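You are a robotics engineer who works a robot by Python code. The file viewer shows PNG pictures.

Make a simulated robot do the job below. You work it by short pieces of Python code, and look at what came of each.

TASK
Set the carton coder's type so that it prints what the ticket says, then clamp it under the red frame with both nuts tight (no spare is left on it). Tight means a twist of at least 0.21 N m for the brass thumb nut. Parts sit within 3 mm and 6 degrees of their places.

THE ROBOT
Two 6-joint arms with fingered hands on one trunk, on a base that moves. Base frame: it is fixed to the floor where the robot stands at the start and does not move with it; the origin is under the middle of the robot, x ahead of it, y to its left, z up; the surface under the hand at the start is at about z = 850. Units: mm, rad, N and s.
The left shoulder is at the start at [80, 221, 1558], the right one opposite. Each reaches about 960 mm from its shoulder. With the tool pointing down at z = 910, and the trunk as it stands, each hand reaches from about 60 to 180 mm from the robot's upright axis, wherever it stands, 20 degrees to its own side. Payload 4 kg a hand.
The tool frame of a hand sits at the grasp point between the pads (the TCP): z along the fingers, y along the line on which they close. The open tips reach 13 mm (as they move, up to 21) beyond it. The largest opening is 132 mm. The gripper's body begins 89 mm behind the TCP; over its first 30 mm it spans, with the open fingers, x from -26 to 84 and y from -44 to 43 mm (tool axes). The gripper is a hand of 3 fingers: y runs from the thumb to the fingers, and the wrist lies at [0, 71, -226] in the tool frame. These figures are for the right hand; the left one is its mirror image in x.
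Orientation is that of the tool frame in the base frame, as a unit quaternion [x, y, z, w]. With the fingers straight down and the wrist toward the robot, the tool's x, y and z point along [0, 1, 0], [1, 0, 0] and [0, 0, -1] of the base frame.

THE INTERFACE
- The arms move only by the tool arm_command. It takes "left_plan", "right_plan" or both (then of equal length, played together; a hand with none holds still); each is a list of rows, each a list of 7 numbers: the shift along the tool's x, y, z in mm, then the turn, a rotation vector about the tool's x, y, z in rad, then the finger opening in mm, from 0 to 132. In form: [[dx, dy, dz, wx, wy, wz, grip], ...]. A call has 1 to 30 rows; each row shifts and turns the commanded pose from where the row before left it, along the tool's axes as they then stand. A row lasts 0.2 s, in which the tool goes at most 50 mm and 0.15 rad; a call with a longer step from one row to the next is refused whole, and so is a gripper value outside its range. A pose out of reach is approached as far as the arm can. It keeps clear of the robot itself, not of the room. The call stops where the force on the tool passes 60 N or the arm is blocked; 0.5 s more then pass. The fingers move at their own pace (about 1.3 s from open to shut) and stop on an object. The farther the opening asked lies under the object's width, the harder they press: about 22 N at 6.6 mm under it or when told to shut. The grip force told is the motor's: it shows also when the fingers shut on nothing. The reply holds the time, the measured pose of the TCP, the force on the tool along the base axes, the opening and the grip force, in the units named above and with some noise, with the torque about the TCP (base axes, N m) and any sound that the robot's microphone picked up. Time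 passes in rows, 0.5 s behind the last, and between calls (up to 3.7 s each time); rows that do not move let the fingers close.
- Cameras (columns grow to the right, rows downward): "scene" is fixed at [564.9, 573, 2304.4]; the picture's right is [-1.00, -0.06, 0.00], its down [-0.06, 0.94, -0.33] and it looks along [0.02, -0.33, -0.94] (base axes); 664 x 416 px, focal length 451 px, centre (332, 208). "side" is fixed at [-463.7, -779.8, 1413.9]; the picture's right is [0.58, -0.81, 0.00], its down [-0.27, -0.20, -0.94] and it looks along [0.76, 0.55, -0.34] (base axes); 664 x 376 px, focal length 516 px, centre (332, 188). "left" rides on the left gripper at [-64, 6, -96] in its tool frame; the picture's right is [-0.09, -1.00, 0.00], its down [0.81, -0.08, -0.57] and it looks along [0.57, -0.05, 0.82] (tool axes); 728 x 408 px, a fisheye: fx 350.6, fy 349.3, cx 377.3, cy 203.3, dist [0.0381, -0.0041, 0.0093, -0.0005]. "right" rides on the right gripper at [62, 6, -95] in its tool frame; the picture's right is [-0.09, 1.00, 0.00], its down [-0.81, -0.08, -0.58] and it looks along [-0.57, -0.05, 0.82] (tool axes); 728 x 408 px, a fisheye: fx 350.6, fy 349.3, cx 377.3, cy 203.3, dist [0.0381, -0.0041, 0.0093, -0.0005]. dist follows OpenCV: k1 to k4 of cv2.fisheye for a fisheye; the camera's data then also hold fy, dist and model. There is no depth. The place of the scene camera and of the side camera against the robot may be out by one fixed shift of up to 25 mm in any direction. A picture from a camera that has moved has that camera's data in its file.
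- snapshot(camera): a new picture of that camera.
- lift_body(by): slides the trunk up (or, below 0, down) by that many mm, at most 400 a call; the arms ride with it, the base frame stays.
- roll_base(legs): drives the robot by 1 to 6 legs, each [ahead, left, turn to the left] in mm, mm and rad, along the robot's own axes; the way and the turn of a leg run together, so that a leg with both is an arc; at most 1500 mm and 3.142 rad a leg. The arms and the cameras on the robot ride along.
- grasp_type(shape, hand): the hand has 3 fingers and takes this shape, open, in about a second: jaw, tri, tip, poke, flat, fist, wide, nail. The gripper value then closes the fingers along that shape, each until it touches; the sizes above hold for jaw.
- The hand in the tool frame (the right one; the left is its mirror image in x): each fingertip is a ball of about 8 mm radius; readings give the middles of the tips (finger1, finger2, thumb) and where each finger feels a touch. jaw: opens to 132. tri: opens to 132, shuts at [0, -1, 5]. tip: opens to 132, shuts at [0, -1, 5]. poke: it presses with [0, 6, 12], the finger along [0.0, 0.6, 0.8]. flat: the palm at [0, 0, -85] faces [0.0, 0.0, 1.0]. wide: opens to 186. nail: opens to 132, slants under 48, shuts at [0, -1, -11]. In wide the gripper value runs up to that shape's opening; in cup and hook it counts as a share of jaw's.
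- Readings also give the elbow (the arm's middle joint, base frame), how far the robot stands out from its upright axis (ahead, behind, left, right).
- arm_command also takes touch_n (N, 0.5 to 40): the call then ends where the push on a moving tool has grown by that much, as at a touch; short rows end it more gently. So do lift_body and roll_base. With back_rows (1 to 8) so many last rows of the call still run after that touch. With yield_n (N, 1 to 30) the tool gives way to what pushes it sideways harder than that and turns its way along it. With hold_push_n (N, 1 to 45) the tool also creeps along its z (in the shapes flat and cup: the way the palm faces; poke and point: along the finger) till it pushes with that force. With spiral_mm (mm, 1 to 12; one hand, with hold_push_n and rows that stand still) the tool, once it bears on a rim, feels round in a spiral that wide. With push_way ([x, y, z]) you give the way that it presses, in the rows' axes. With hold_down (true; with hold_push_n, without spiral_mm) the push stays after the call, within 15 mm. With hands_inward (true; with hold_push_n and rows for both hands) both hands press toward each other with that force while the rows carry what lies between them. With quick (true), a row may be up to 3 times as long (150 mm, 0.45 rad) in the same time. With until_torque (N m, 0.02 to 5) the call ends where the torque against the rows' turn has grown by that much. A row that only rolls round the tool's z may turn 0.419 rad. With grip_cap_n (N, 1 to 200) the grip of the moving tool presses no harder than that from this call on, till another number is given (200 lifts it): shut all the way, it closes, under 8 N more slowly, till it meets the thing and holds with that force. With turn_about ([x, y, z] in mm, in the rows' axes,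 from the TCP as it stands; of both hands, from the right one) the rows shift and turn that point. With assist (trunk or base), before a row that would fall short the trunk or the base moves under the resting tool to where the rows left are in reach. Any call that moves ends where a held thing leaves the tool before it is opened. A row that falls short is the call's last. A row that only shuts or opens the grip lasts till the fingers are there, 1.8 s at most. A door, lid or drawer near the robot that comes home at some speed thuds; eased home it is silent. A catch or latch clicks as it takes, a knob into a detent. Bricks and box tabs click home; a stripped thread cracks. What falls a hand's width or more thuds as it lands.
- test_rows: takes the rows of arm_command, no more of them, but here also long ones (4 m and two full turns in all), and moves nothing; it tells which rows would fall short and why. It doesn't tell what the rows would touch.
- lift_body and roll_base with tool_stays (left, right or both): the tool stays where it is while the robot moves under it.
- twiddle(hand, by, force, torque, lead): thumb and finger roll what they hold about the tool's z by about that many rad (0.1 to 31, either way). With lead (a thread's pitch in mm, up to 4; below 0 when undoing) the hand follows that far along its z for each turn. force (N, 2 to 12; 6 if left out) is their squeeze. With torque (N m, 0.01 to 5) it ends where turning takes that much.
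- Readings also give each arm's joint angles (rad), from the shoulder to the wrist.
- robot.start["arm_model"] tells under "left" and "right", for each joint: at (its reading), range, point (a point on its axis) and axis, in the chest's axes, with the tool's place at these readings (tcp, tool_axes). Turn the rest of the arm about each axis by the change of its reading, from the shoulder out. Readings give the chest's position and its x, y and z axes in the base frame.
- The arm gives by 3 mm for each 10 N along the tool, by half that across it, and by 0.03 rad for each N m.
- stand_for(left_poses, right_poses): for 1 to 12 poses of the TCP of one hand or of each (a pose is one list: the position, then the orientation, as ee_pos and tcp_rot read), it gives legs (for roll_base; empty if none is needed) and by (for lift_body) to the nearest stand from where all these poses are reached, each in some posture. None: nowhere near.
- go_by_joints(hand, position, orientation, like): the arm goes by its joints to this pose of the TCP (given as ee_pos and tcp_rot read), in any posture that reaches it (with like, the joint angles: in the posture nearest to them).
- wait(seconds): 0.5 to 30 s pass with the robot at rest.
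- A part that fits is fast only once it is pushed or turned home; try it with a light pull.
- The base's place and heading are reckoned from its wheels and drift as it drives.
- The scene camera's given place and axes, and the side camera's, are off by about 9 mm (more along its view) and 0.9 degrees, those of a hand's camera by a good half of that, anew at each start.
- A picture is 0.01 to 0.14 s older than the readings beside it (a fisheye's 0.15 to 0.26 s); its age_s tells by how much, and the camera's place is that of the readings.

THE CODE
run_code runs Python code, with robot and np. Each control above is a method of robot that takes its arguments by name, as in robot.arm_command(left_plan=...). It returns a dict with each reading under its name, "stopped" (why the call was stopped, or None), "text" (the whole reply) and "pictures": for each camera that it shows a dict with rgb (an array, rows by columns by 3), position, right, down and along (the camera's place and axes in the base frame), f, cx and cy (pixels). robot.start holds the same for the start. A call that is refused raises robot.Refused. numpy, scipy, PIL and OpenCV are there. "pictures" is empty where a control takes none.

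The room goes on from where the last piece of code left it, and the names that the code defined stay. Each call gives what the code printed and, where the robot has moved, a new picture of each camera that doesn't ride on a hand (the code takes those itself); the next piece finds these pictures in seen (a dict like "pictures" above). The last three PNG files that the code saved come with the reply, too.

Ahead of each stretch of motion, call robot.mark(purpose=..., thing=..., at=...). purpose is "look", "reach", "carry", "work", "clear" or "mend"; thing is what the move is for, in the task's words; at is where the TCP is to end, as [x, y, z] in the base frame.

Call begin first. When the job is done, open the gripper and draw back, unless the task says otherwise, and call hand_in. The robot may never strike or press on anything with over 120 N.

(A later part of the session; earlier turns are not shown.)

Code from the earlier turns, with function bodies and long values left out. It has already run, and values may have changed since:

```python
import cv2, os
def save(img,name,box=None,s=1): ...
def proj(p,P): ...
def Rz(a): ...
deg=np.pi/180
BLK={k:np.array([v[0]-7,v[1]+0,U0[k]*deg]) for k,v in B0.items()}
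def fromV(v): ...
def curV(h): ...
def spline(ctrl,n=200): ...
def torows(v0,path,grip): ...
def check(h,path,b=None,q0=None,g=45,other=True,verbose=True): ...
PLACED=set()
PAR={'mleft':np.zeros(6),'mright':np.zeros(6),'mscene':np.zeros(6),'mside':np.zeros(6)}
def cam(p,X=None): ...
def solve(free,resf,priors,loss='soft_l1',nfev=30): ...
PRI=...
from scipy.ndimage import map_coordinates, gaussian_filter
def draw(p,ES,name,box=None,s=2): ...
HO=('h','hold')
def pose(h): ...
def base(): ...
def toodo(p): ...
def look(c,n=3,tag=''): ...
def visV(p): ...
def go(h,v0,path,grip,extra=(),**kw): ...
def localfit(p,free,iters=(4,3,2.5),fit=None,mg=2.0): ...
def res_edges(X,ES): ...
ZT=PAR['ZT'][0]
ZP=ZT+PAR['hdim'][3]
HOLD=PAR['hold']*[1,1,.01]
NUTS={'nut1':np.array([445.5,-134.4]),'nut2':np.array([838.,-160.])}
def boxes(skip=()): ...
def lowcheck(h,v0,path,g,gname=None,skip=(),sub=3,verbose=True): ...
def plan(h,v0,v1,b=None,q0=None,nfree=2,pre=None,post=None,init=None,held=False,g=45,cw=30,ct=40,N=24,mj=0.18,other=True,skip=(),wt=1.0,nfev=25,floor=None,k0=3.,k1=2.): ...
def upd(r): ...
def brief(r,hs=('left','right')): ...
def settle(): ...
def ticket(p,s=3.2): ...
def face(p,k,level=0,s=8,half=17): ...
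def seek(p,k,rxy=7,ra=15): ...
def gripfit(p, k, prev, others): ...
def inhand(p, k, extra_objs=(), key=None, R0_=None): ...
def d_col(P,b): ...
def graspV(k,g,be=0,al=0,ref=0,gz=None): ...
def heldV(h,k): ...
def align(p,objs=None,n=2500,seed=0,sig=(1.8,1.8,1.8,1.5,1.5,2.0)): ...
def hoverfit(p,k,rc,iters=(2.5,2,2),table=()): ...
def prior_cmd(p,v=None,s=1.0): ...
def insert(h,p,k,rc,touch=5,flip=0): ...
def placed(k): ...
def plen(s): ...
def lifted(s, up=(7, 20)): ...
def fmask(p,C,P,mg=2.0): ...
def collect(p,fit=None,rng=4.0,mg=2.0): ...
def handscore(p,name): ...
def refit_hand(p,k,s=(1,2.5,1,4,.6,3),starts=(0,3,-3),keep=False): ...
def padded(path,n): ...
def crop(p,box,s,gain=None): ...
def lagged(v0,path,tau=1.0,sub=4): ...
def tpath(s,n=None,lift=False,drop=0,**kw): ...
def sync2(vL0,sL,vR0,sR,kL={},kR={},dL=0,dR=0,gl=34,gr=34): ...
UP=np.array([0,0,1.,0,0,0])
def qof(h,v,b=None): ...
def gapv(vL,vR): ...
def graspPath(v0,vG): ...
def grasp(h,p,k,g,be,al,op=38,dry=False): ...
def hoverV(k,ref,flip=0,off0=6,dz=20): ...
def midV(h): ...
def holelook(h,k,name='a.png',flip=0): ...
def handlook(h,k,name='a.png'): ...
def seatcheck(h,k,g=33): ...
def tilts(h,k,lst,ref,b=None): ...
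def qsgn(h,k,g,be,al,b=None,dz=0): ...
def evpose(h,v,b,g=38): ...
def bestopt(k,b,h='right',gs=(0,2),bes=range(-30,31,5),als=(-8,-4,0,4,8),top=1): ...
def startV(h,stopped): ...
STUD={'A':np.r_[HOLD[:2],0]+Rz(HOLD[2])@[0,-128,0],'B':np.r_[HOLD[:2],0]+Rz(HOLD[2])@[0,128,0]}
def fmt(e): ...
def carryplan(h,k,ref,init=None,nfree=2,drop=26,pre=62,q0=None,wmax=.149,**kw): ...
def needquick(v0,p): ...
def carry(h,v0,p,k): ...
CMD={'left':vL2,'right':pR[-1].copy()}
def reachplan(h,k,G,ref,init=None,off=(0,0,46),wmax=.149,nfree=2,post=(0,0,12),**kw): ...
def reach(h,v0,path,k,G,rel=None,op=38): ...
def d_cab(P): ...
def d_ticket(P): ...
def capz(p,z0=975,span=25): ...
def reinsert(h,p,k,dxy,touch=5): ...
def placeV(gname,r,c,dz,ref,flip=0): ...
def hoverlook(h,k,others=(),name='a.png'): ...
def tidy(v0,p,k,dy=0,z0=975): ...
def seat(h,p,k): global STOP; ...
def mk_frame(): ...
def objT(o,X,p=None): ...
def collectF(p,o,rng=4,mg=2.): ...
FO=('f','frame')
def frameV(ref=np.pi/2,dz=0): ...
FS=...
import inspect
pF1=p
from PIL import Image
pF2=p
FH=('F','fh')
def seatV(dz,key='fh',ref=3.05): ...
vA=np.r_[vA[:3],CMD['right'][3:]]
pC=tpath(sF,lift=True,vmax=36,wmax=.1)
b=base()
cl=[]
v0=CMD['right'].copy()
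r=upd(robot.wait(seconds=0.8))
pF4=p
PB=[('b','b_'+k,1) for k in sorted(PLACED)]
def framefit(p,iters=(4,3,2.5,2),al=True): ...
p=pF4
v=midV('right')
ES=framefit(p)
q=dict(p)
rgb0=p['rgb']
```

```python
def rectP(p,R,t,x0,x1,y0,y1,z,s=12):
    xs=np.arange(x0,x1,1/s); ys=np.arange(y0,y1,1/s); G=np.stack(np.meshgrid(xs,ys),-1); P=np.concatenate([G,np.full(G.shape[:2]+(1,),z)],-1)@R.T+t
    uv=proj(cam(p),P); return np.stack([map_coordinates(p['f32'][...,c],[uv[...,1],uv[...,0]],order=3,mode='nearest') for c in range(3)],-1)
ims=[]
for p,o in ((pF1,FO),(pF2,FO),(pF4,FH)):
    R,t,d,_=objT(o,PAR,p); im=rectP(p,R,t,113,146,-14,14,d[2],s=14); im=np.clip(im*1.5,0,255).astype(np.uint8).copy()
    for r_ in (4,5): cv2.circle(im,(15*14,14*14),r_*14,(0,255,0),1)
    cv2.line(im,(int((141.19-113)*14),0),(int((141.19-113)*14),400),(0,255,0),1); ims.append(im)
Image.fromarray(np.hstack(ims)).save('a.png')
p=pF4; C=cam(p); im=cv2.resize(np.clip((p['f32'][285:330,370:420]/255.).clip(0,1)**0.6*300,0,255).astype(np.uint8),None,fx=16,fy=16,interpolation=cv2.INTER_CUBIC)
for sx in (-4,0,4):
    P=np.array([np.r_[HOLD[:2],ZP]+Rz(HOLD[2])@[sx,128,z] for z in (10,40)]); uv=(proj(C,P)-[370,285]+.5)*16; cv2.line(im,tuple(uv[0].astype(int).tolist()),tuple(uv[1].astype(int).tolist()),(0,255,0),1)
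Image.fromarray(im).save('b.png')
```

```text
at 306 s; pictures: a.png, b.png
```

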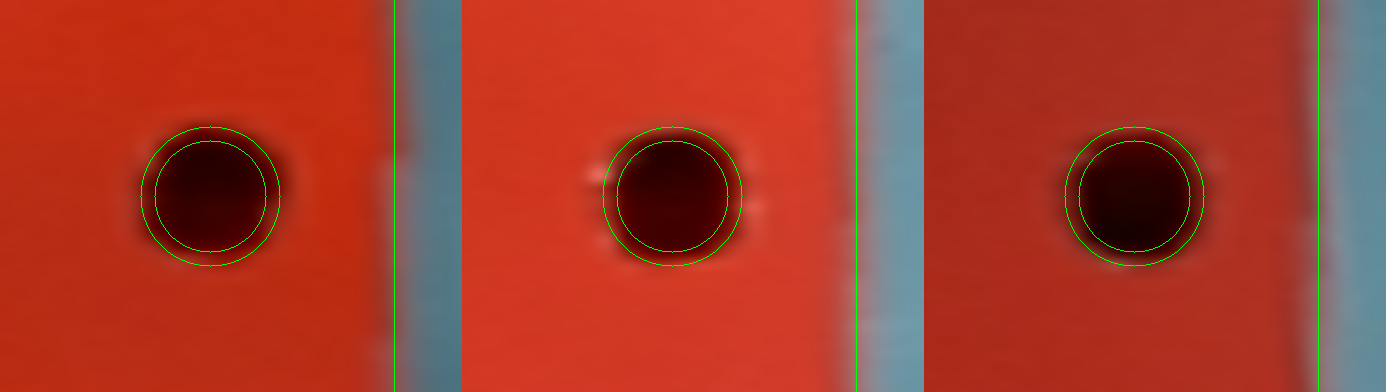

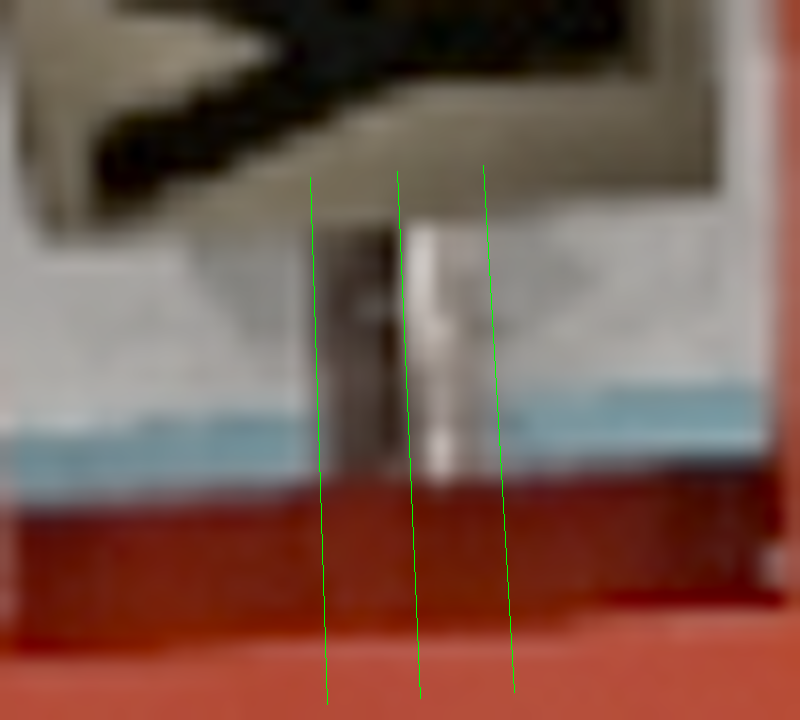

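```python
v0=visV(pF4); dzs=[8.5,6,4,2.2,0.6,-1,-2.6,-4.6,-7,-9,-10.6,-12,-13.2]
pth=np.array([seatV(d) for d in dzs]); pth[0]=(pth[0]+np.r_[v0[:2],pth[0][2],v0[3:]])/2
r=go('right',v0,pth,[50]*len(pth),touch_n=3.5); print(r['text'][:600]); r=settle(); brief(r,('right',))
p=look('right',tag='frame5'); pF5=p
v=curV('right'); v[2]-=2.3+1.5; v[3:]=(v[3:]+pth[-1][3:])/2; prior_cmd(p,v); PRI['fh']=(PAR['fh'].copy(),np.array([1,1,1.5,3,3,2.]))
ES=framefit(p)
def drawB(p,ES,name,**k):
    rgb0=p['rgb']; p['rgb']=np.clip((rgb0/255.)**0.6*255*1.2,0,255).astype(np.uint8); draw(p,ES,name,**k); p['rgb']=rgb0
drawB(p,ES,'a.png',box=(130,0,610,400),s=3)
```

```text
time_s: 307.7
left_ee_pos: [284.0, 734.6, 999.6]
left_tcp_rot: [0.705, 0.678, -0.035, 0.203]
left_contact_force: [0.0, -1.2, 0.0]
left_moment: [0.01, -0.02, 0.02]
left_gripper_width: 32.4
left_grasp_force: 0.1
left_shape: tri
left_fingertips: [[-11.8, 22.8, 4.9], [12.5, 22.6, 5.2], [-0.1, -24.4, 3.3]]
left_joint angles: [1.592, 0.677, 0.0, 0.864, -0.485, -1.789, -1.801]
left_elbow: [307.7, 465.3, 1272.6]
right_ee_pos: [476.6, 236.3, 932.4]
right_tcp_rot: [-0.677, 0.736, 0.002, -0.004]
right_contact_force: [0.1, 0.4, -7.8]
right_moment: [-0.02, -0.04, 0.01]
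right_gripper_width: 60.0
right_grasp
t 308.2 stopped None chest z 1544.5
  right [477.7 236.9 932.4] [175.1   0.2  -0.5] F [-0.2, -0.33, -6.92] M [0.02, -0.01, 0.02] w 60.0 gf 22.4 q [-1.382, 0.295, 0.0, 1.285, -0.686, -1.513, -1.653] touch [[12.4, 34.0, 5.3], [-11.2, 33.0, 5.0], [-0.1, -32.3, 4.2]]
frame in hand 743 0.37 0.86 [ 0.35  0.59 24.39  0.56 -0.03 -0.06]
align (array([ 0.3, -0.1, -1.8, -1.4, -0.3, -1. ]), 9.5)
    ('b', 'b_2b', 1) 15 / 16 median px 0.27 inl 1.0
    ('b', 'b_3', 1) 22 / 24 median px 0.36 inl 0.95
    ('b', 'b_4', 1) 38 / 38 median px 0.49 inl 1.0
    ('b', 'b_7', 1) 16 / 33 median px 0.48 inl 0.88
    ('b', 'b_A1', 1) 47 / 54 median px 0.58 inl 0.79
    ('b', 'b_C', 1) 6 / 6 median px 0.21 inl 1.0
    ('b', 'b_K', 1) 15 / 18 median px 0.46 inl 1.0
    ('b', 'b_L', 1) 41 / 48 median px 0.5 inl 0.9
    ('b', 'b_M', 1) 59 / 66 median px 0.26 inl 0.93
    ('b', 'b_O', 1) 69 / 77 median px 0.43 inl 0.81
    ('b', 'b_P1', 1) 79 / 84 median px 0.49 inl 0.85
    ('b', 'b_P2', 1) 27 / 34 median px 0.67 inl 0.89
    ('b', 'b_T', 1) 51 / 55 median px 1.0 inl 0.51
    ('b', 'b_X', 1) 57 / 63 median px 1.09 inl 0.46
    ('b', 'b_Y', 1) 35 / 46 median px 0.56 inl 0.74
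    ('h', 'hold') 28 / 45 median px 0.3 inl 0.96
tool - seat(0), holder axes [ 0.24  1.13 -0.9 ] [0.22 0.65 0.17] sd [0.07 0.05 0.08 0.3  0.48 0.2 ]
at 308 s; pictures: scene, side, a.png
```

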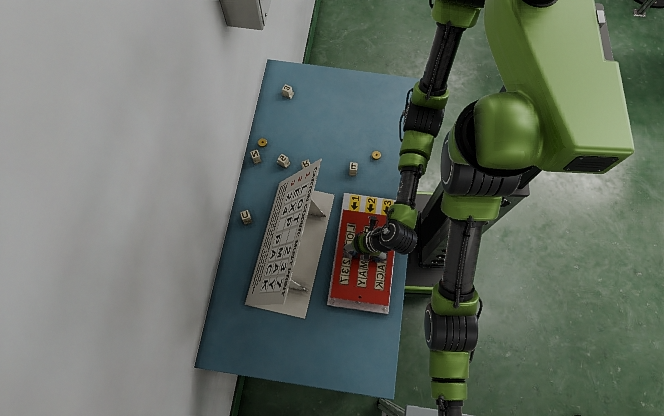

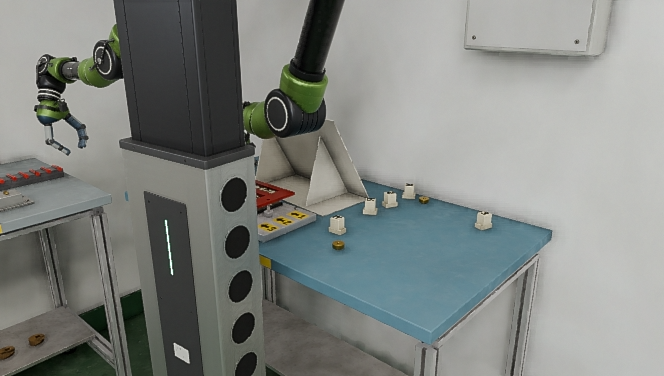

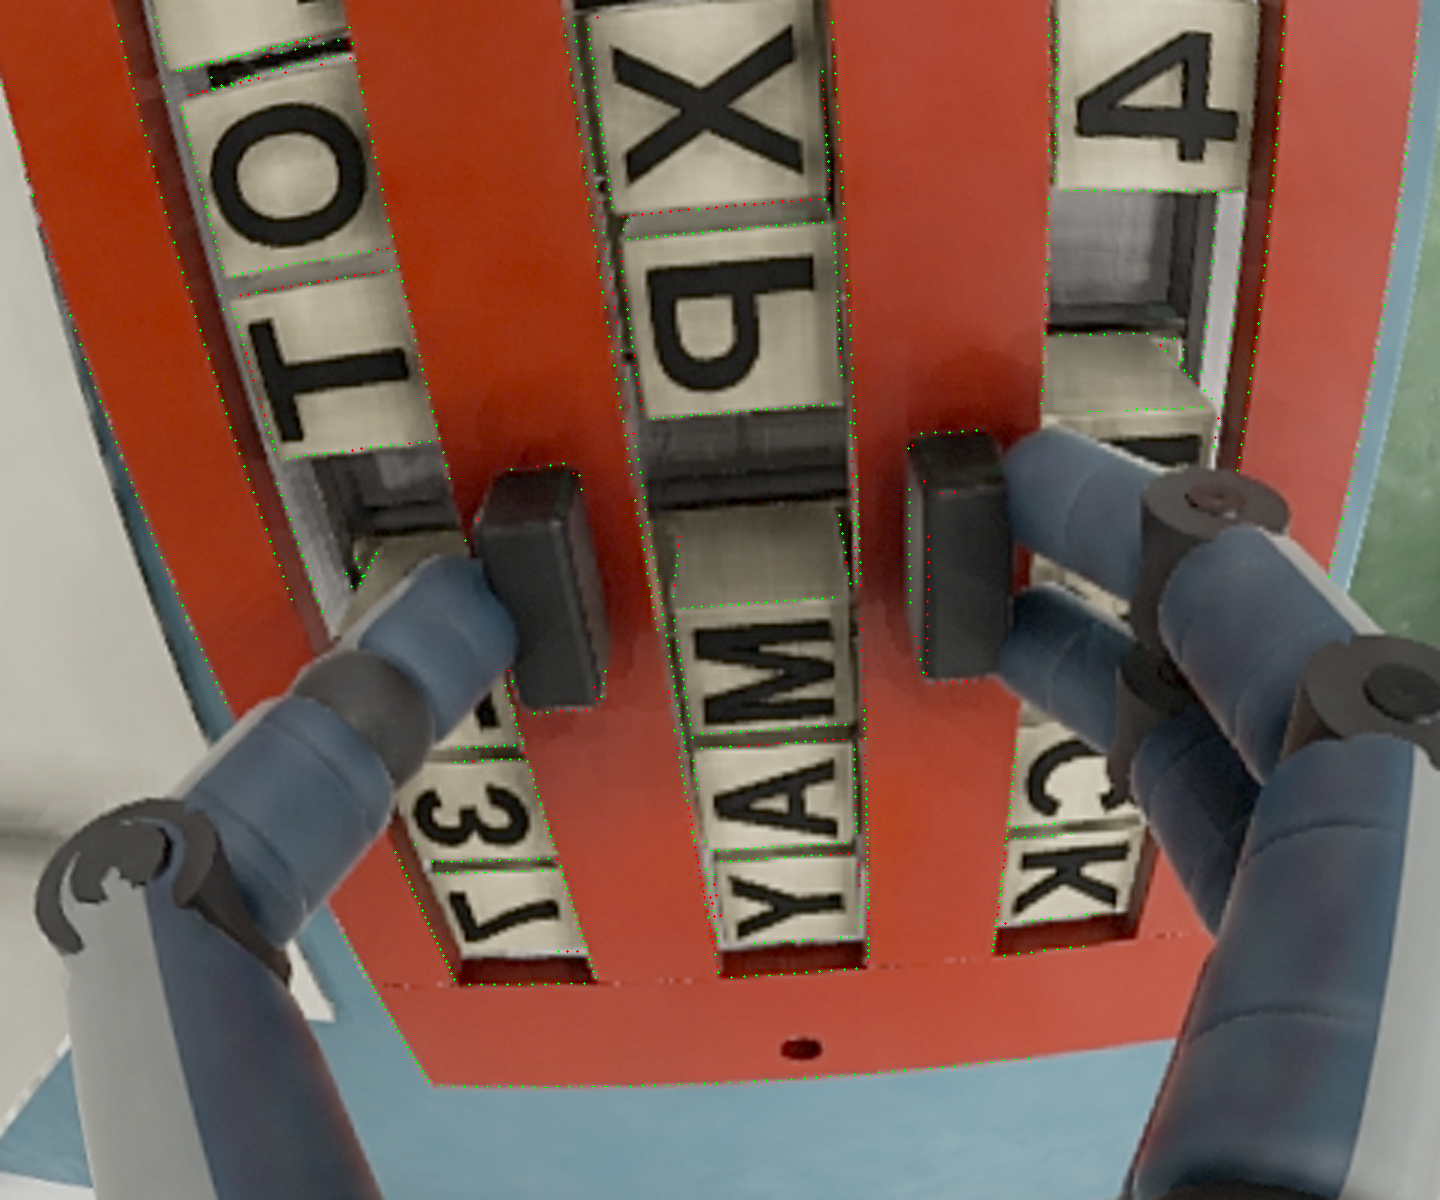

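```python
v0=visV(pF5); v0[4]-=0.3*deg
def seatV2(d): v=seatV(d); v[:3]+=Rz(HOLD[2])@[0,0.25,0]; return v
dzs=[-1.3,-2.2,-3.4,-5,-7,-9,-10.6,-12,-13.2]
pth=np.array([seatV2(d) for d in dzs]); print(np.round(torows(v0,pth,[50]*len(pth)),3)[:2])
r=go('right',v0,pth,[50]*len(pth),touch_n=4.5); print(r['stopped'],r['right_contact_force'],r['right_moment'],r['text'][-300:]); r=settle(); brief(r,('right',))
p=look('right',tag='frame6'); pF6=p
v=visV(pF5)+(curV('right')-np.r_[477.7,236.9,932.4,curV('right')[3:]]); v[3:]=pth[-1][3:]; prior_cmd(p,v); PRI['fh']=(PAR['fh'].copy(),np.array([1,1,1.5,3,3,2.]))
ES=framefit(p)
drawB(p,ES,'a.png',box=(130,0,610,400),s=3)
```

```text
[[ 0.871  0.239  0.403 -0.003 -0.006  0.004 50.   ]
 [ 0.001 -0.01   0.9    0.     0.     0.    50.   ]]
None [-0.2, -0.1, -5.2] [0.02, 0.02, 0.0] low a turn about the tool's z of: [1.222, -1.222]
trunk travel left (down, up): [-796.0, 44.0]
robot x, y, heading: [239.6, -21.6, 0.004]
stands out: [314.0, 290.0, 877.0, 300.0]
chest position: [238.8, -16.5, 1544.6]
chest axes: [[1.0, 0.0052, -0.0009], [-0.0052, 1.0, -0.003], [0.0009, 0.003, 1.0]]
t 310.8 stopped None chest z 1544.6
  right [478.1 236.9 922.6] [175.   -0.5  -0.8] F [0.82, -0.54, -6.36] M [-0.03, 0.04, 0.0] w 60.0 gf 21.9 q [-1.381, 0.293, 0.0, 1.255, -0.684, -1.484, -1.628] touch [[10.1, 34.3, 7.0], [-12.2, 34.4, 4.6], [0.6, -32.3, 3.4]]
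frame in hand 466 0.35 0.86 [ 0.25  0.47 24.59  0.31 -0.27 -0.03]
align (array([-1.3,  0.6, -1.9, -0.3,  0.5, -1. ]), 5.2)
    ('b', 'b_2b', 1) 19 / 22 median px 0.5 inl 0.95
    ('b', 'b_3', 1) 39 / 45 median px 0.5 inl 0.92
    ('b', 'b_4', 1) 42 / 65 median px 0.37 inl 1.0
    ('b', 'b_7', 1) 23 / 47 median px 0.41 inl 1.0
    ('b', 'b_A1', 1) 33 / 53 median px 0.78 inl 0.73
    ('b', 'b_C', 1) 11 / 21 median px 0.23 inl 1.0
    ('b', 'b_K', 1) 14 / 22 median px 0.79 inl 0.86
    ('b', 'b_L', 1) 26 / 36 median px 0.3 inl 0.92
    ('b', 'b_M', 1) 65 / 83 median px 0.49 inl 0.91
    ('b', 'b_O', 1) 92 / 115 median px 0.36 inl 0.88
    ('b', 'b_P1', 1) 89 / 91 median px 0.46 inl 0.76
    ('b', 'b_P2', 1) 20 / 28 median px 0.48 inl 0.85
    ('b', 'b_T', 1) 61 / 82 median px 0.63 inl 0.87
    ('b', 'b_X', 1) 88 / 90 median px 0.66 inl 0.67
    ('b', 'b_Y', 1) 16 / 43 median px 0.54 inl 0.81
    ('h', 'hold') 8 / 13 median px 0.15 inl 1.0
tool - seat(0), holder axes [ -0.31   0.29 -12.64] [ 0.   -0.07 -0.01] sd [0.05 0.04 0.1  0.36 0.56 0.18]
at 311 s; pictures: scene, side, a.png
```

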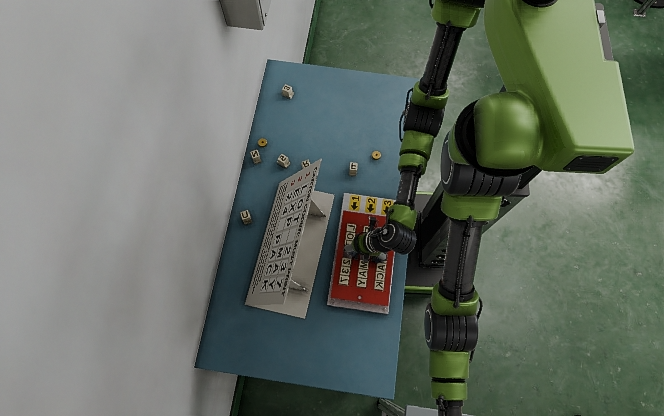

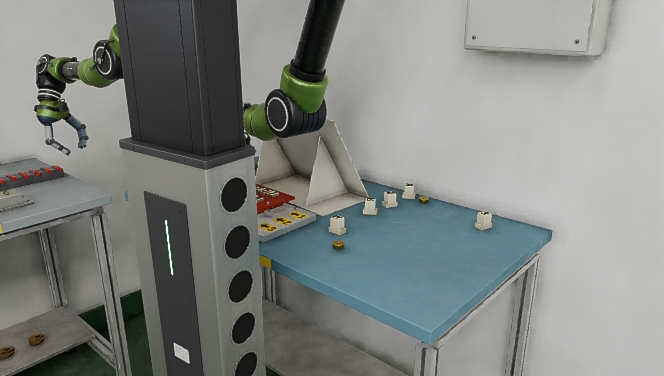

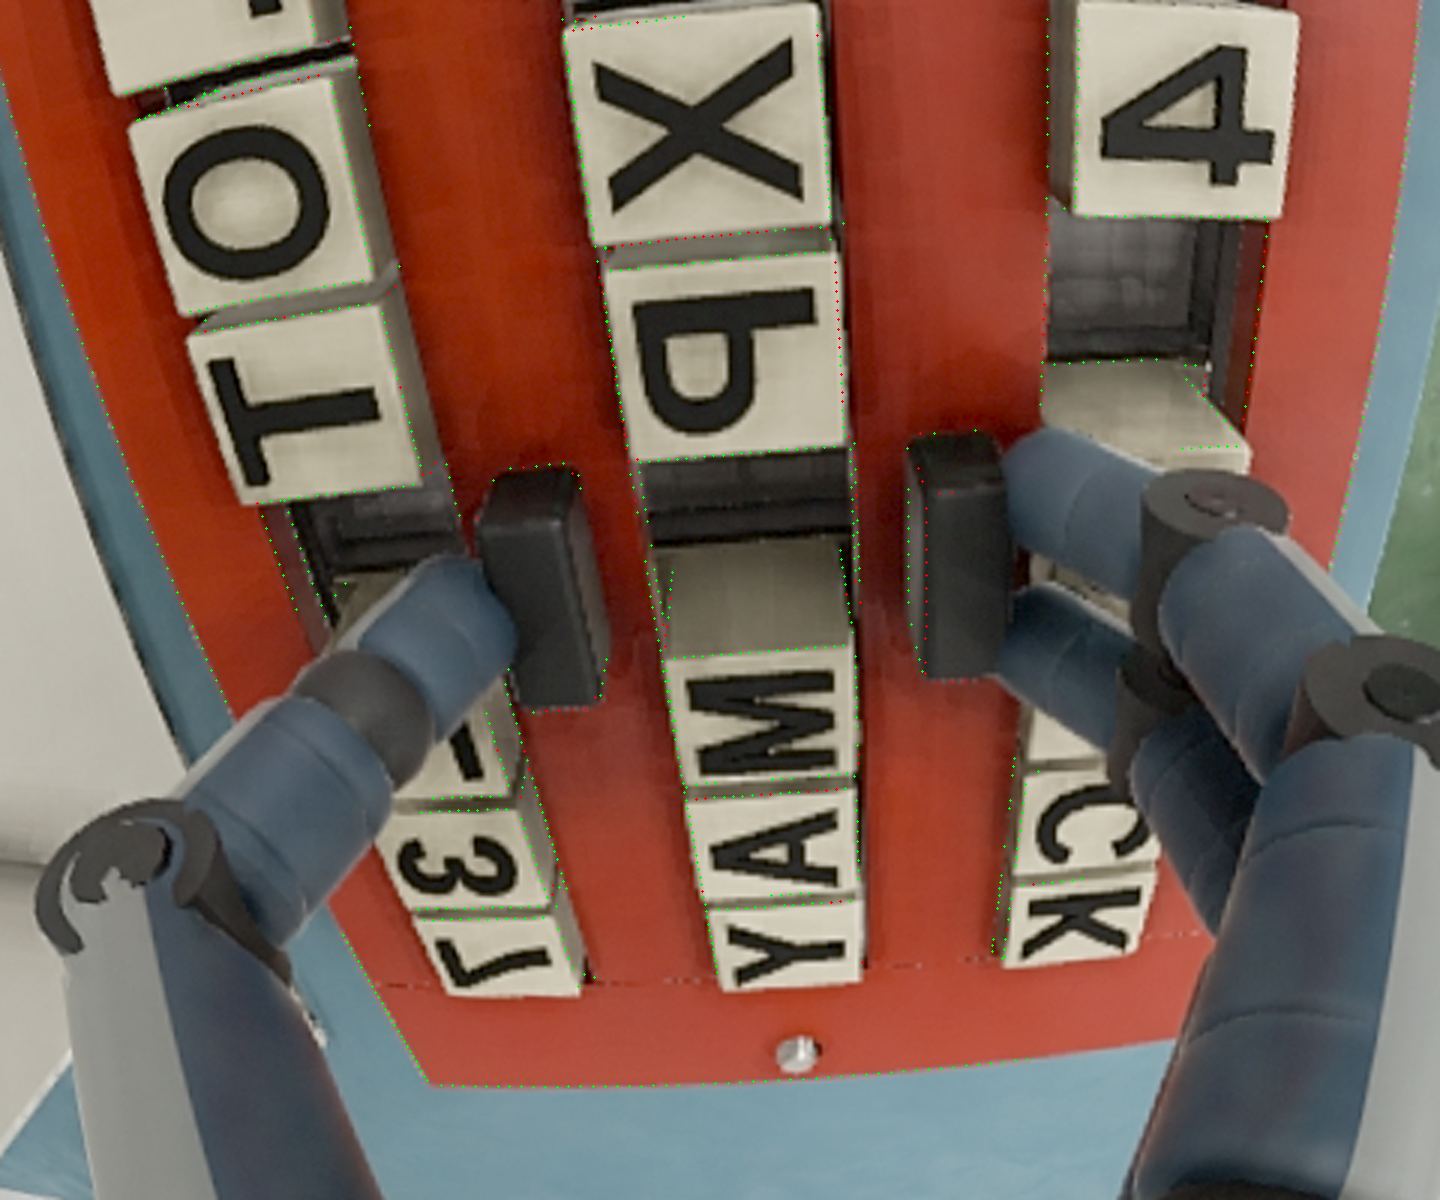

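```python
robot.mark(purpose='clear',thing='red frame',at=toodo(pose('right')[0]))
r=upd(robot.arm_command(right_plan=[[0,0,0,0,0,0,70]])); print(r['stopped'],[l for l in r['text'].split('\n') if 'sound' in l.lower() or 'hear' in l.lower()]); r=settle(); brief(r,('right',))
p=look('right',tag='frame7'); pF7=p
v=visV(pF6)+np.r_[curV('right')[:3]-[478.1,236.9,922.6],0,0,0]; prior_cmd(p,v)
PAR['seat']=np.r_[HOLD[:2],ZP+11.5,0,0,0]; PRI['seat']=(PAR['seat'].copy(),np.array([1,1,3,2,2,1.])); SO=('S','seat')
p['objs']=[SO,HO]+PB
ES,sd=localfit(p,[p['id']],iters=(4,3,2.5),fit=PB,mg=2.5)
for rng in (8,6,4,3,2.5):
    EF=collectF(p,SO,rng); solve(['seat'],lambda X:res_edges(X,EF)*0.6,PRI,nfev=10)
r_=res_edges(PAR,EF)*EF[0]['sig']; print(len(r_),np.median(np.abs(r_)).round(2),(np.abs(r_)<1).mean().round(2),(PAR['seat']-np.r_[HOLD[:2],ZP,0,0,0]).round(2), visV(p).round(3))
drawB(p,ES+EF,'a.png',box=(130,0,610,400),s=3)
```

```text
None []
t 312.9 stopped None chest z 1543.5
  right [479.6 238.7 923.5] [175.   -0.5  -0.8] F [6.18, -0.92, 3.6] M [0.04, 0.08, -0.02] w 68.4 gf 0.2 q [-1.379, 0.298, 0.0, 1.253, -0.684, -1.482, -1.63] touch [[7.0, 45.1, 14.2], [-13.3, 44.7, 13.9], None]
    ('b', 'b_2b', 1) 32 / 38 median px 0.57 inl 0.81
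    ('b', 'b_3', 1) 52 / 61 median px 0.33 inl 0.92
    ('b', 'b_4', 1) 38 / 67 median px 0.41 inl 0.82
    ('b', 'b_7', 1) 26 / 56 median px 0.41 inl 0.96
    ('b', 'b_A1', 1) 37 / 54 median px 0.53 inl 0.81
    ('b', 'b_C', 1) 15 / 29 median px 0.41 inl 0.8
    ('b', 'b_K', 1) 15 / 29 median px 0.78 inl 0.73
    ('b', 'b_L', 1) 47 / 57 median px 0.51 inl 0.91
    ('b', 'b_M', 1) 70 / 82 median px 0.37 inl 0.9
    ('b', 'b_O', 1) 107 / 125 median px 0.39 inl 0.79
    ('b', 'b_P1', 1) 90 / 90 median px 0.64 inl 0.76
    ('b', 'b_P2', 1) 15 / 29 median px 0.43 inl 0.73
    ('b', 'b_T', 1) 65 / 92 median px 0.39 inl 0.92
    ('b', 'b_X', 1) 67 / 67 median px 0.57 inl 0.75
    ('b', 'b_Y', 1) 19 / 45 median px 0.51 inl 0.95
368 0.25 0.88 [ 0.33  0.12 11.93 -0.41  0.3   0.21] [478.976 239.023 920.722   3.051  -0.003  -0.011]
at 313 s; pictures: scene, side, a.png
```

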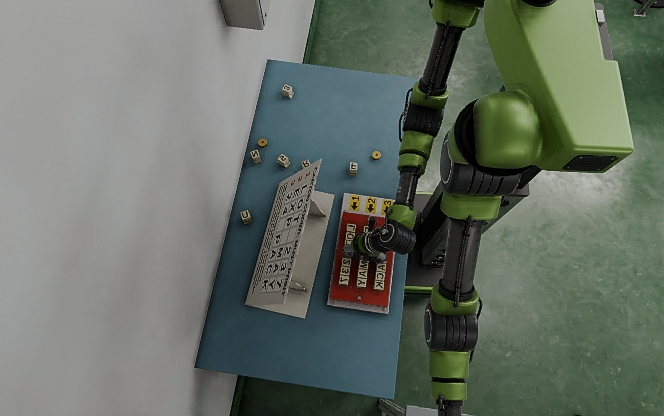

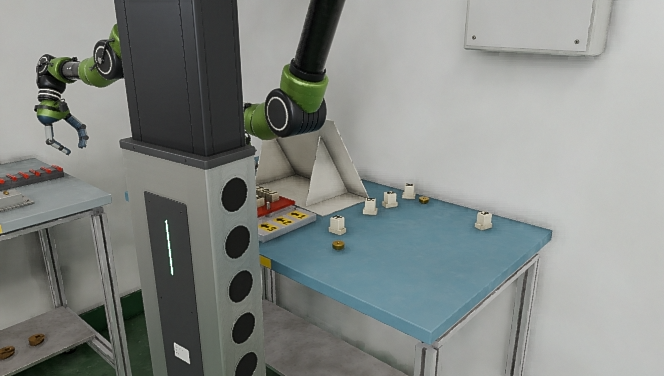

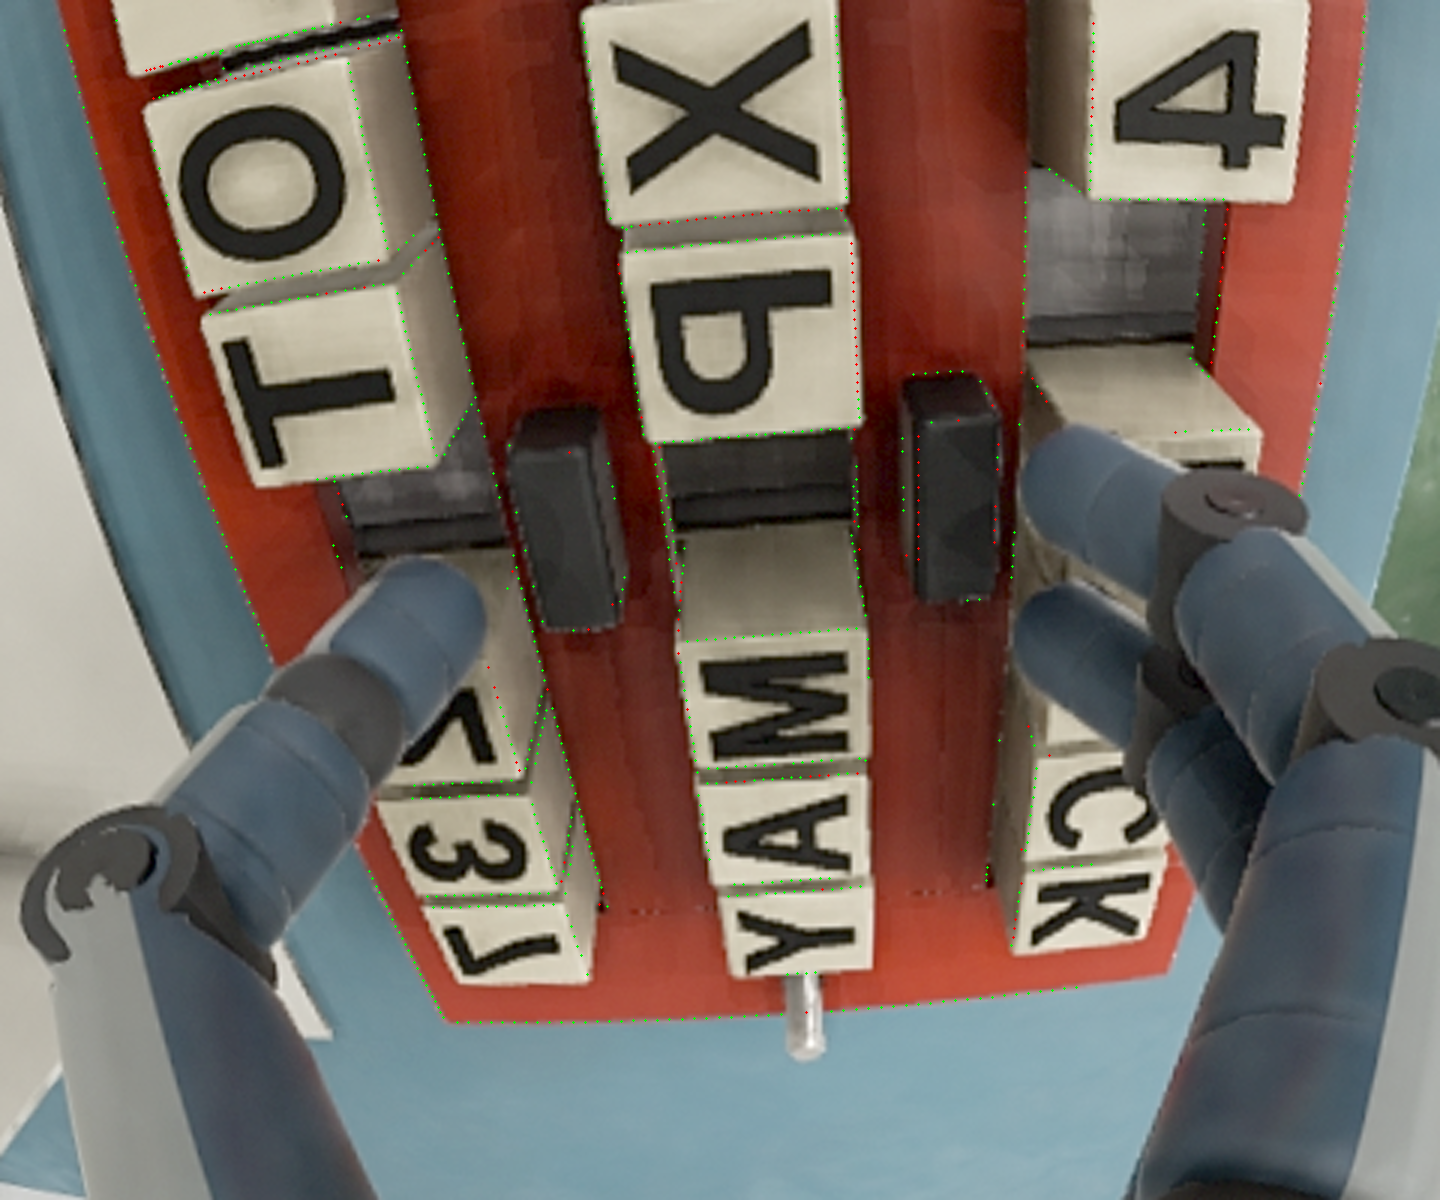

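```python
print(NUTS,STUD,base()); print(robot.start['arm_model']['right'])
```

```text
{'nut1': array([ 445.5, -134.4]), 'nut2': array([ 846.29640881, -160.28841553])} {'A': array([464.19823838, 109.47578362,   0.        ]), 'B': array([488.50138192, 364.31957344,   0.        ])} [np.float64(237.54446823917095), np.float64(-14.439087848406906), np.float64(0.002593685183788095), np.float64(-15.0)]
{'at': [0.0, 0.67701, 0.0, 0.65031, 0.0, -2.02301, 0.0], 'range': [[-1.8675, 1.8675], [-1.15192, 2.16421], [0.0, 0.0], [0.03491, 2.56563], [-2.86234, 2.86234], [-2.00713, 2.00713], [-3.00197, 3.00197]], 'point': [[74.2, -221.7, 103.9], [74.6, -221.6, 0.3], [145.3, -221.6, -87.2], [340.0, -221.5, -267.3], [437.3, -221.4, -330.2], [663.2, -221.4, -385.5], [618.5, -221.4, -439.4]], 'axis': [[0.0035, 0.0005, -1.0], [0.0, -1.0, -0.0005], [0.0, 0.0, 0.0], [0.0, -1.0, -0.0005], [0.9713, 0.0001, -0.2378], [0.0, -1.0, -0.0004], [-0.6384, 0.0003, -0.7697]], 'slides': [False, False, False, False, False, False, False], 'tcp': [593.8, -221.3, -611.5], 'tool_axes': [[0.0, 1.0, 0.0004], [1.0, 0.0, 0.0058], [0.0058, 0.0004, -1.0]]}
at 313 s; pictures: none, as the robot has not moved
```

```python
ZF=ZP+19.6; b0=base()
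pts={'nut1':np.r_[NUTS['nut1'],ZT+14],'nut2':np.r_[NUTS['nut2'],ZT+14],'A':np.r_[STUD['A'][:2],ZF+14],'B':np.r_[STUD['B'][:2],ZF+14]}
yaws=np.arange(-30,271,15)
print('           ',' '.join('%5d'%y for y in yaws))
for h,sg in (('right',1),('left',-1)):
  for dz in (0,-60,-120):
    b=list(b0); b[3]+=dz
    for k,c in pts.items():
        if h=='left' and k in('nut2',): continue
        row=[]
        for y in yaws:
            e=evpose(h,np.r_[c,sg*y*deg,0,0],b,g=36)
            row.append('    -' if e is None else ('%5.2f'%e[0] if min(e[1],e[2],e[3])>8 else '  x%2d'%max(-9,min(e[1:4]))))
        print(h[0],'%4d'%dz,'%-4s'%k,' '.join(row))
```

```text
-30   -15     0    15    30    45    60    75    90   105   120   135   150   165   180   195   210   225   240   255   270
r    0 nut1  0.04 -0.07 -0.16 -0.22 -0.25 -0.25 -0.23 -0.17 -0.09  0.02  0.14  0.29  0.46  0.46  0.43  0.39  0.29  0.15  0.39  0.42  0.45
r    0 nut2     -     -     -     -     -     -     -   x-9   x 7   x 6   x 6   x 1   x-5   x-9   x-9   x-7   x-3   x-9   x-9   x-9   x-9
r    0 A     0.28  0.13 -0.02 -0.15 -0.25 -0.33 -0.37 -0.37 -0.33 -0.25 -0.15 -0.02  0.13  0.29  0.45  0.52  0.56  0.40  0.05  0.05  0.40
r    0 B        -     -     -     -     -     -     -     -     -     -     -     -     -     -     -  0.02  0.28  0.40  0.24 -0.12  0.27
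r  -60 nut1 -0.10 -0.22 -0.32 -0.38 -0.42 -0.43 -0.39 -0.33 -0.24 -0.13  0.01  0.16  0.29  0.27  0.25  0.24  0.23  0.12  0.23  0.25  0.26
r  -60 nut2   x-9   x-9   x-9   x-9   x-9   x-9   x-9   x-9  0.23   x 6   x 6   x 1   x-5   x-9   x-9   x-7   x-3   x-9   x-9   x-9   x-9
r  -60 A     0.15 -0.00 -0.15 -0.29 -0.40 -0.49 -0.54 -0.54 -0.49 -0.40 -0.29 -0.15 -0.00  0.15  0.32  0.47  0.52  0.34  0.02  0.02  0.34
r  -60 B     0.33  0.03     -     -     -     -     -     -     -     -     -     -     -  0.07  0.35  0.47  0.48  0.51  0.19 -0.13  0.21
r -120 nut1 -0.25 -0.38 -0.48 -0.56 -0.61 -0.61 -0.57 -0.50 -0.40 -0.28 -0.14  0.02  0.12  0.09  0.07  0.06  0.05  0.05  0.05  0.07  0.09
r -120 nut2   x-9   x-9   x-9   x-9   x-9   x-9   x-9   x-6  0.09   x 6   x 6   x 1   x-5   x-9   x-9   x-7   x-3   x-9   x-9   x-9   x-9
r -120 A     0.02 -0.13 -0.28 -0.42 -0.54 -0.64 -0.70 -0.70 -0.64 -0.54 -0.42 -0.28 -0.13  0.02  0.18  0.32  0.39  0.28  0.00  0.00  0.28
r -120 B     0.38  0.26  0.15     -     -     -     -     -     -     -     -     -  0.16  0.27  0.39  0.47  0.48  0.44  0.15 -0.13  0.17
l    0 nut1  0.39  0.23  0.08 -0.04 -0.14 -0.22 -0.26 -0.27 -0.24 -0.17 -0.08  0.04  0.18  0.34  0.45  0.47  0.50  0.50  0.13  0.00  0.39
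l    0 A    -0.09 -0.20 -0.29 -0.35 -0.37 -0.37 -0.32 -0.25 -0.15 -0.03  0.11  0.27  0.37  0.35  0.33  0.31  0.03  0.30  0.32  0.33  0.36
l    0 B    -0.39 -0.34 -0.25 -0.14 -0.01  0.14  0.31   x 0   x-9   x-9   x-9   x-9   x-9   x-9   x-9   x-9   x 0  0.18  0.03 -0.11 -0.23
l  -60 nut1  0.26  0.10 -0.05 -0.19 -0.30 -0.39 -0.44 -0.44 -0.41 -0.33 -0.22 -0.10  0.05  0.21  0.37  0.47  0.50  0.43  0.10 -0.02  0.33
l  -60 A    -0.24 -0.36 -0.45 -0.52 -0.55 -0.54 -0.49 -0.41 -0.31 -0.18 -0.03  0.13  0.19  0.17  0.15  0.13  0.01  0.13  0.14  0.16  0.18
l  -60 B    -0.57 -0.50 -0.41 -0.29 -0.15  0.01  0.17   x 0   x-9   x-9   x-9   x-9   x-9   x-9   x-9   x-9   x 0  0.05 -0.11 -0.26 -0.38
l -120 nut1  0.13 -0.03 -0.18 -0.32 -0.45 -0.54 -0.60 -0.61 -0.57 -0.48 -0.36 -0.23 -0.08  0.08  0.23  0.39  0.45  0.36  0.07 -0.03  0.27
l -120 A    -0.39 -0.52 -0.63 -0.71 -0.75 -0.74 -0.67 -0.58 -0.46 -0.33 -0.18 -0.01  0.03  0.00 -0.02 -0.04 -0.04 -0.04 -0.03 -0.01  0.02
l -120 B    -0.75 -0.67 -0.56 -0.43 -0.29 -0.13  0.03   x 2   x-9   x-9   x-9   x-9   x-9   x-9   x-9   x-9   x 5 -0.09 -0.25 -0.40 -0.53
at 313 s; pictures: none, as the robot has not moved
```

```python
_boxes0=boxes
def boxes(skip=()):
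    L=_boxes0(tuple(skip)+('frame',)); R=Rz(HOLD[2]); t=np.r_[HOLD[:2],ZP]
    L.append(('frameS',R,t,np.array([-88,-141,11.9]),np.array([88,141,19.6])))
    for s in (-1,1): L.append(('handle',R,t,np.array([s*27-5.3,-14.2,19.6]),np.array([s*27+5.3,14.2,36])))
    return L
vN1=np.r_[NUTS['nut1'],ZT+14.4,175*deg,0,0]; vh1=vN1+UP*42
v0=visV(pF7); v0[:2]-=[1,1]
s=plan('right',v0,vh1,pre=[0,0,40],post=[0,0,22],init=[[466,110,955,3.05,0,0],[452,-40,950,3.05,0,0]],g=50,floor=ZP+56)
pN=tpath(s,lift=True); gN=np.round(np.interp(np.arange(len(pN)),[1,len(pN)-4],[70,37]),1)
check('right',pN,g=50); lowcheck('right',v0,pN,50); print(np.c_[pN[:,:3].round(1),(pN[:,3:]/deg).round(1),gN])
```

```text
right rows 13 joint margins [0.48 0.45 0.37 2.17 0.41 1.18] max dq [0.05 0.12 0.16 0.01 0.11 0.03] 
  clear wall/ticket/column/table/other [389. 115.  72.  43. 156.] at [ 9  0  2 12  1] q end [-1.1  -0.7   0.    2.1  -0.69 -1.2  -1.75]
  near: {('hand', 'T'): (11.8, 0.0), ('hand', 'M'): (12.0, 0.0), ('hand', 'P2'): (4.3, 0.0), ('hand', '2b'): (9.7, 0.0), ('hand', 'A2'): (4.6, 0.0), ('hand', 'handle'): (3.6, 0.0)}
[[ 478.   238.   927.7  174.8   -0.2   -0.6   70. ]
 [ 478.   238.   940.7  174.8   -0.2   -0.6   70. ]
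 [ 476.3  218.5  947.1  174.8   -0.2   -0.6   65.9]
 [ 472.4  174.   948.   174.9   -0.2   -0.5   61.8]
 [ 468.5  129.4  947.4  174.9   -0.1   -0.6   57.6]
 [ 464.7   85.2  952.5  175.    -0.1   -0.6   53.5]
 [ 460.8   41.5  961.3  175.1   -0.2   -0.7   49.4]
 [ 457.    -2.5  968.3  175.2   -0.2   -0.8   45.2]
 [ 453.1  -46.8  966.8  175.2   -0.1   -0.7   41.1]
 [ 449.5  -89.   952.7  175.1   -0.1   -0.4   37. ]
 [ 447.  -116.9  934.5  175.1   -0.    -0.2   37. ]
 [ 445.8 -131.3  917.6  175.    -0.    -0.    37. ]
 [ 445.5 -134.4  906.9  175.     0.     0.    37. ]]
at 313 s; pictures: none, as the robot has not moved
```

```python
s=spline(np.array([v0,v0+UP*38,[468,130,950,3.052,0,0],[452,-50,945,3.054,0,0],vh1+UP*20,vh1]))
pN=tpath(s,lift=True); gN=np.round(np.interp(np.arange(len(pN)),[1,len(pN)-4],[70,37]),1)
check('right',pN,g=50); print(lowcheck('right',pN[1],pN[2:],60)); print(pN[:,2].round())
robot.mark(purpose='reach',thing='brass thumb nut',at=toodo(vN1))
r=go('right',v0,pN,gN); r=settle(); CMD['right']=vh1.copy(); brief(r,('right',))
p=look('right',tag='nut1'); pN1=p; v=midV('right'); v[2]-=2.3; prior_cmd(p,v)
save(p['rgb'],'a.png',s=2)
```

```text
right rows 13 joint margins [0.48 0.45 0.42 2.17 0.4  1.24] max dq [0.06 0.12 0.16 0.01 0.09 0.04] 
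  clear wall/ticket/column/table/other [389. 115.  72.  43. 156.] at [12  0  2 12  1] q end [-1.1  -0.7   0.    2.1  -0.69 -1.2  -1.75]
  near: {}
{}
[928. 941. 949. 953. 952. 950. 948. 945. 942. 936. 928. 917. 907.]
t 317.3 stopped None chest z 1543.6
  right [ 446.9 -133.8  906.6] [175.1  -0.6  -0.3] F [0.04, 0.14, -0.03] M [-0.02, 0.05, 0.0] w 35.8 gf 0.1 q [-1.075, -0.688, 0.0, 2.084, -0.688, -1.169, -1.77] touch None
    right reading - commanded [ 1.4  0.6 -0.3] [ 0.1 -0.6 -0.3]
at 317 s; pictures: scene, side, a.png
```

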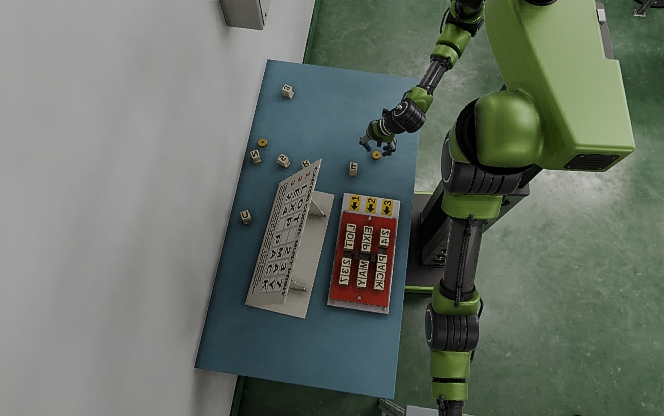

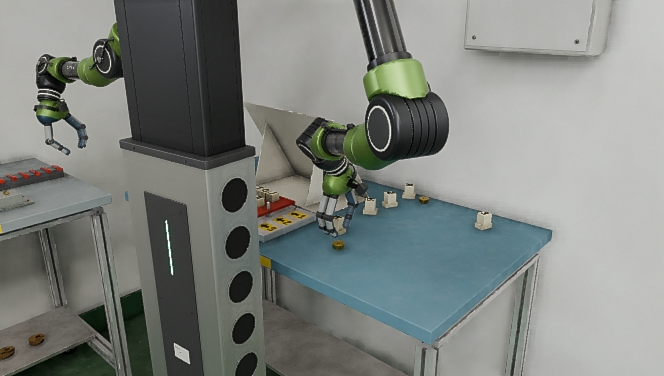

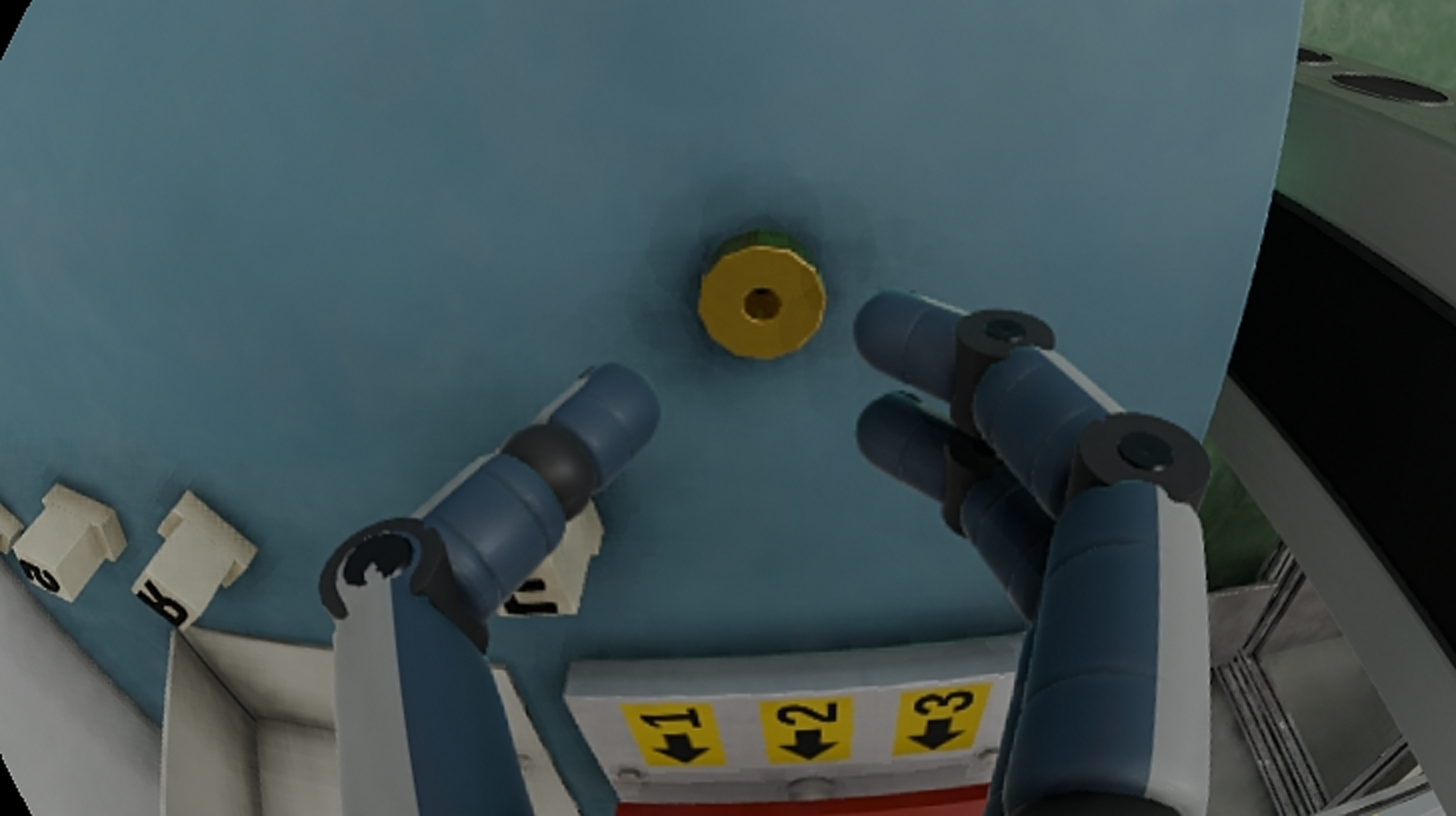

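```python
p=pN1; print([k for k in BLK if k not in PLACED])
SP=[('b','b_'+k) for k in ('F','R','s5')]
save(np.clip((p['rgb']/255.)**0.7*255*1.25,0,255).astype(np.uint8),'a.png',box=(335,105,425,190),s=10)
```

```text
['N', 's5', 's8', 'F', 'R', 'U']
at 317 s; pictures: a.png
```

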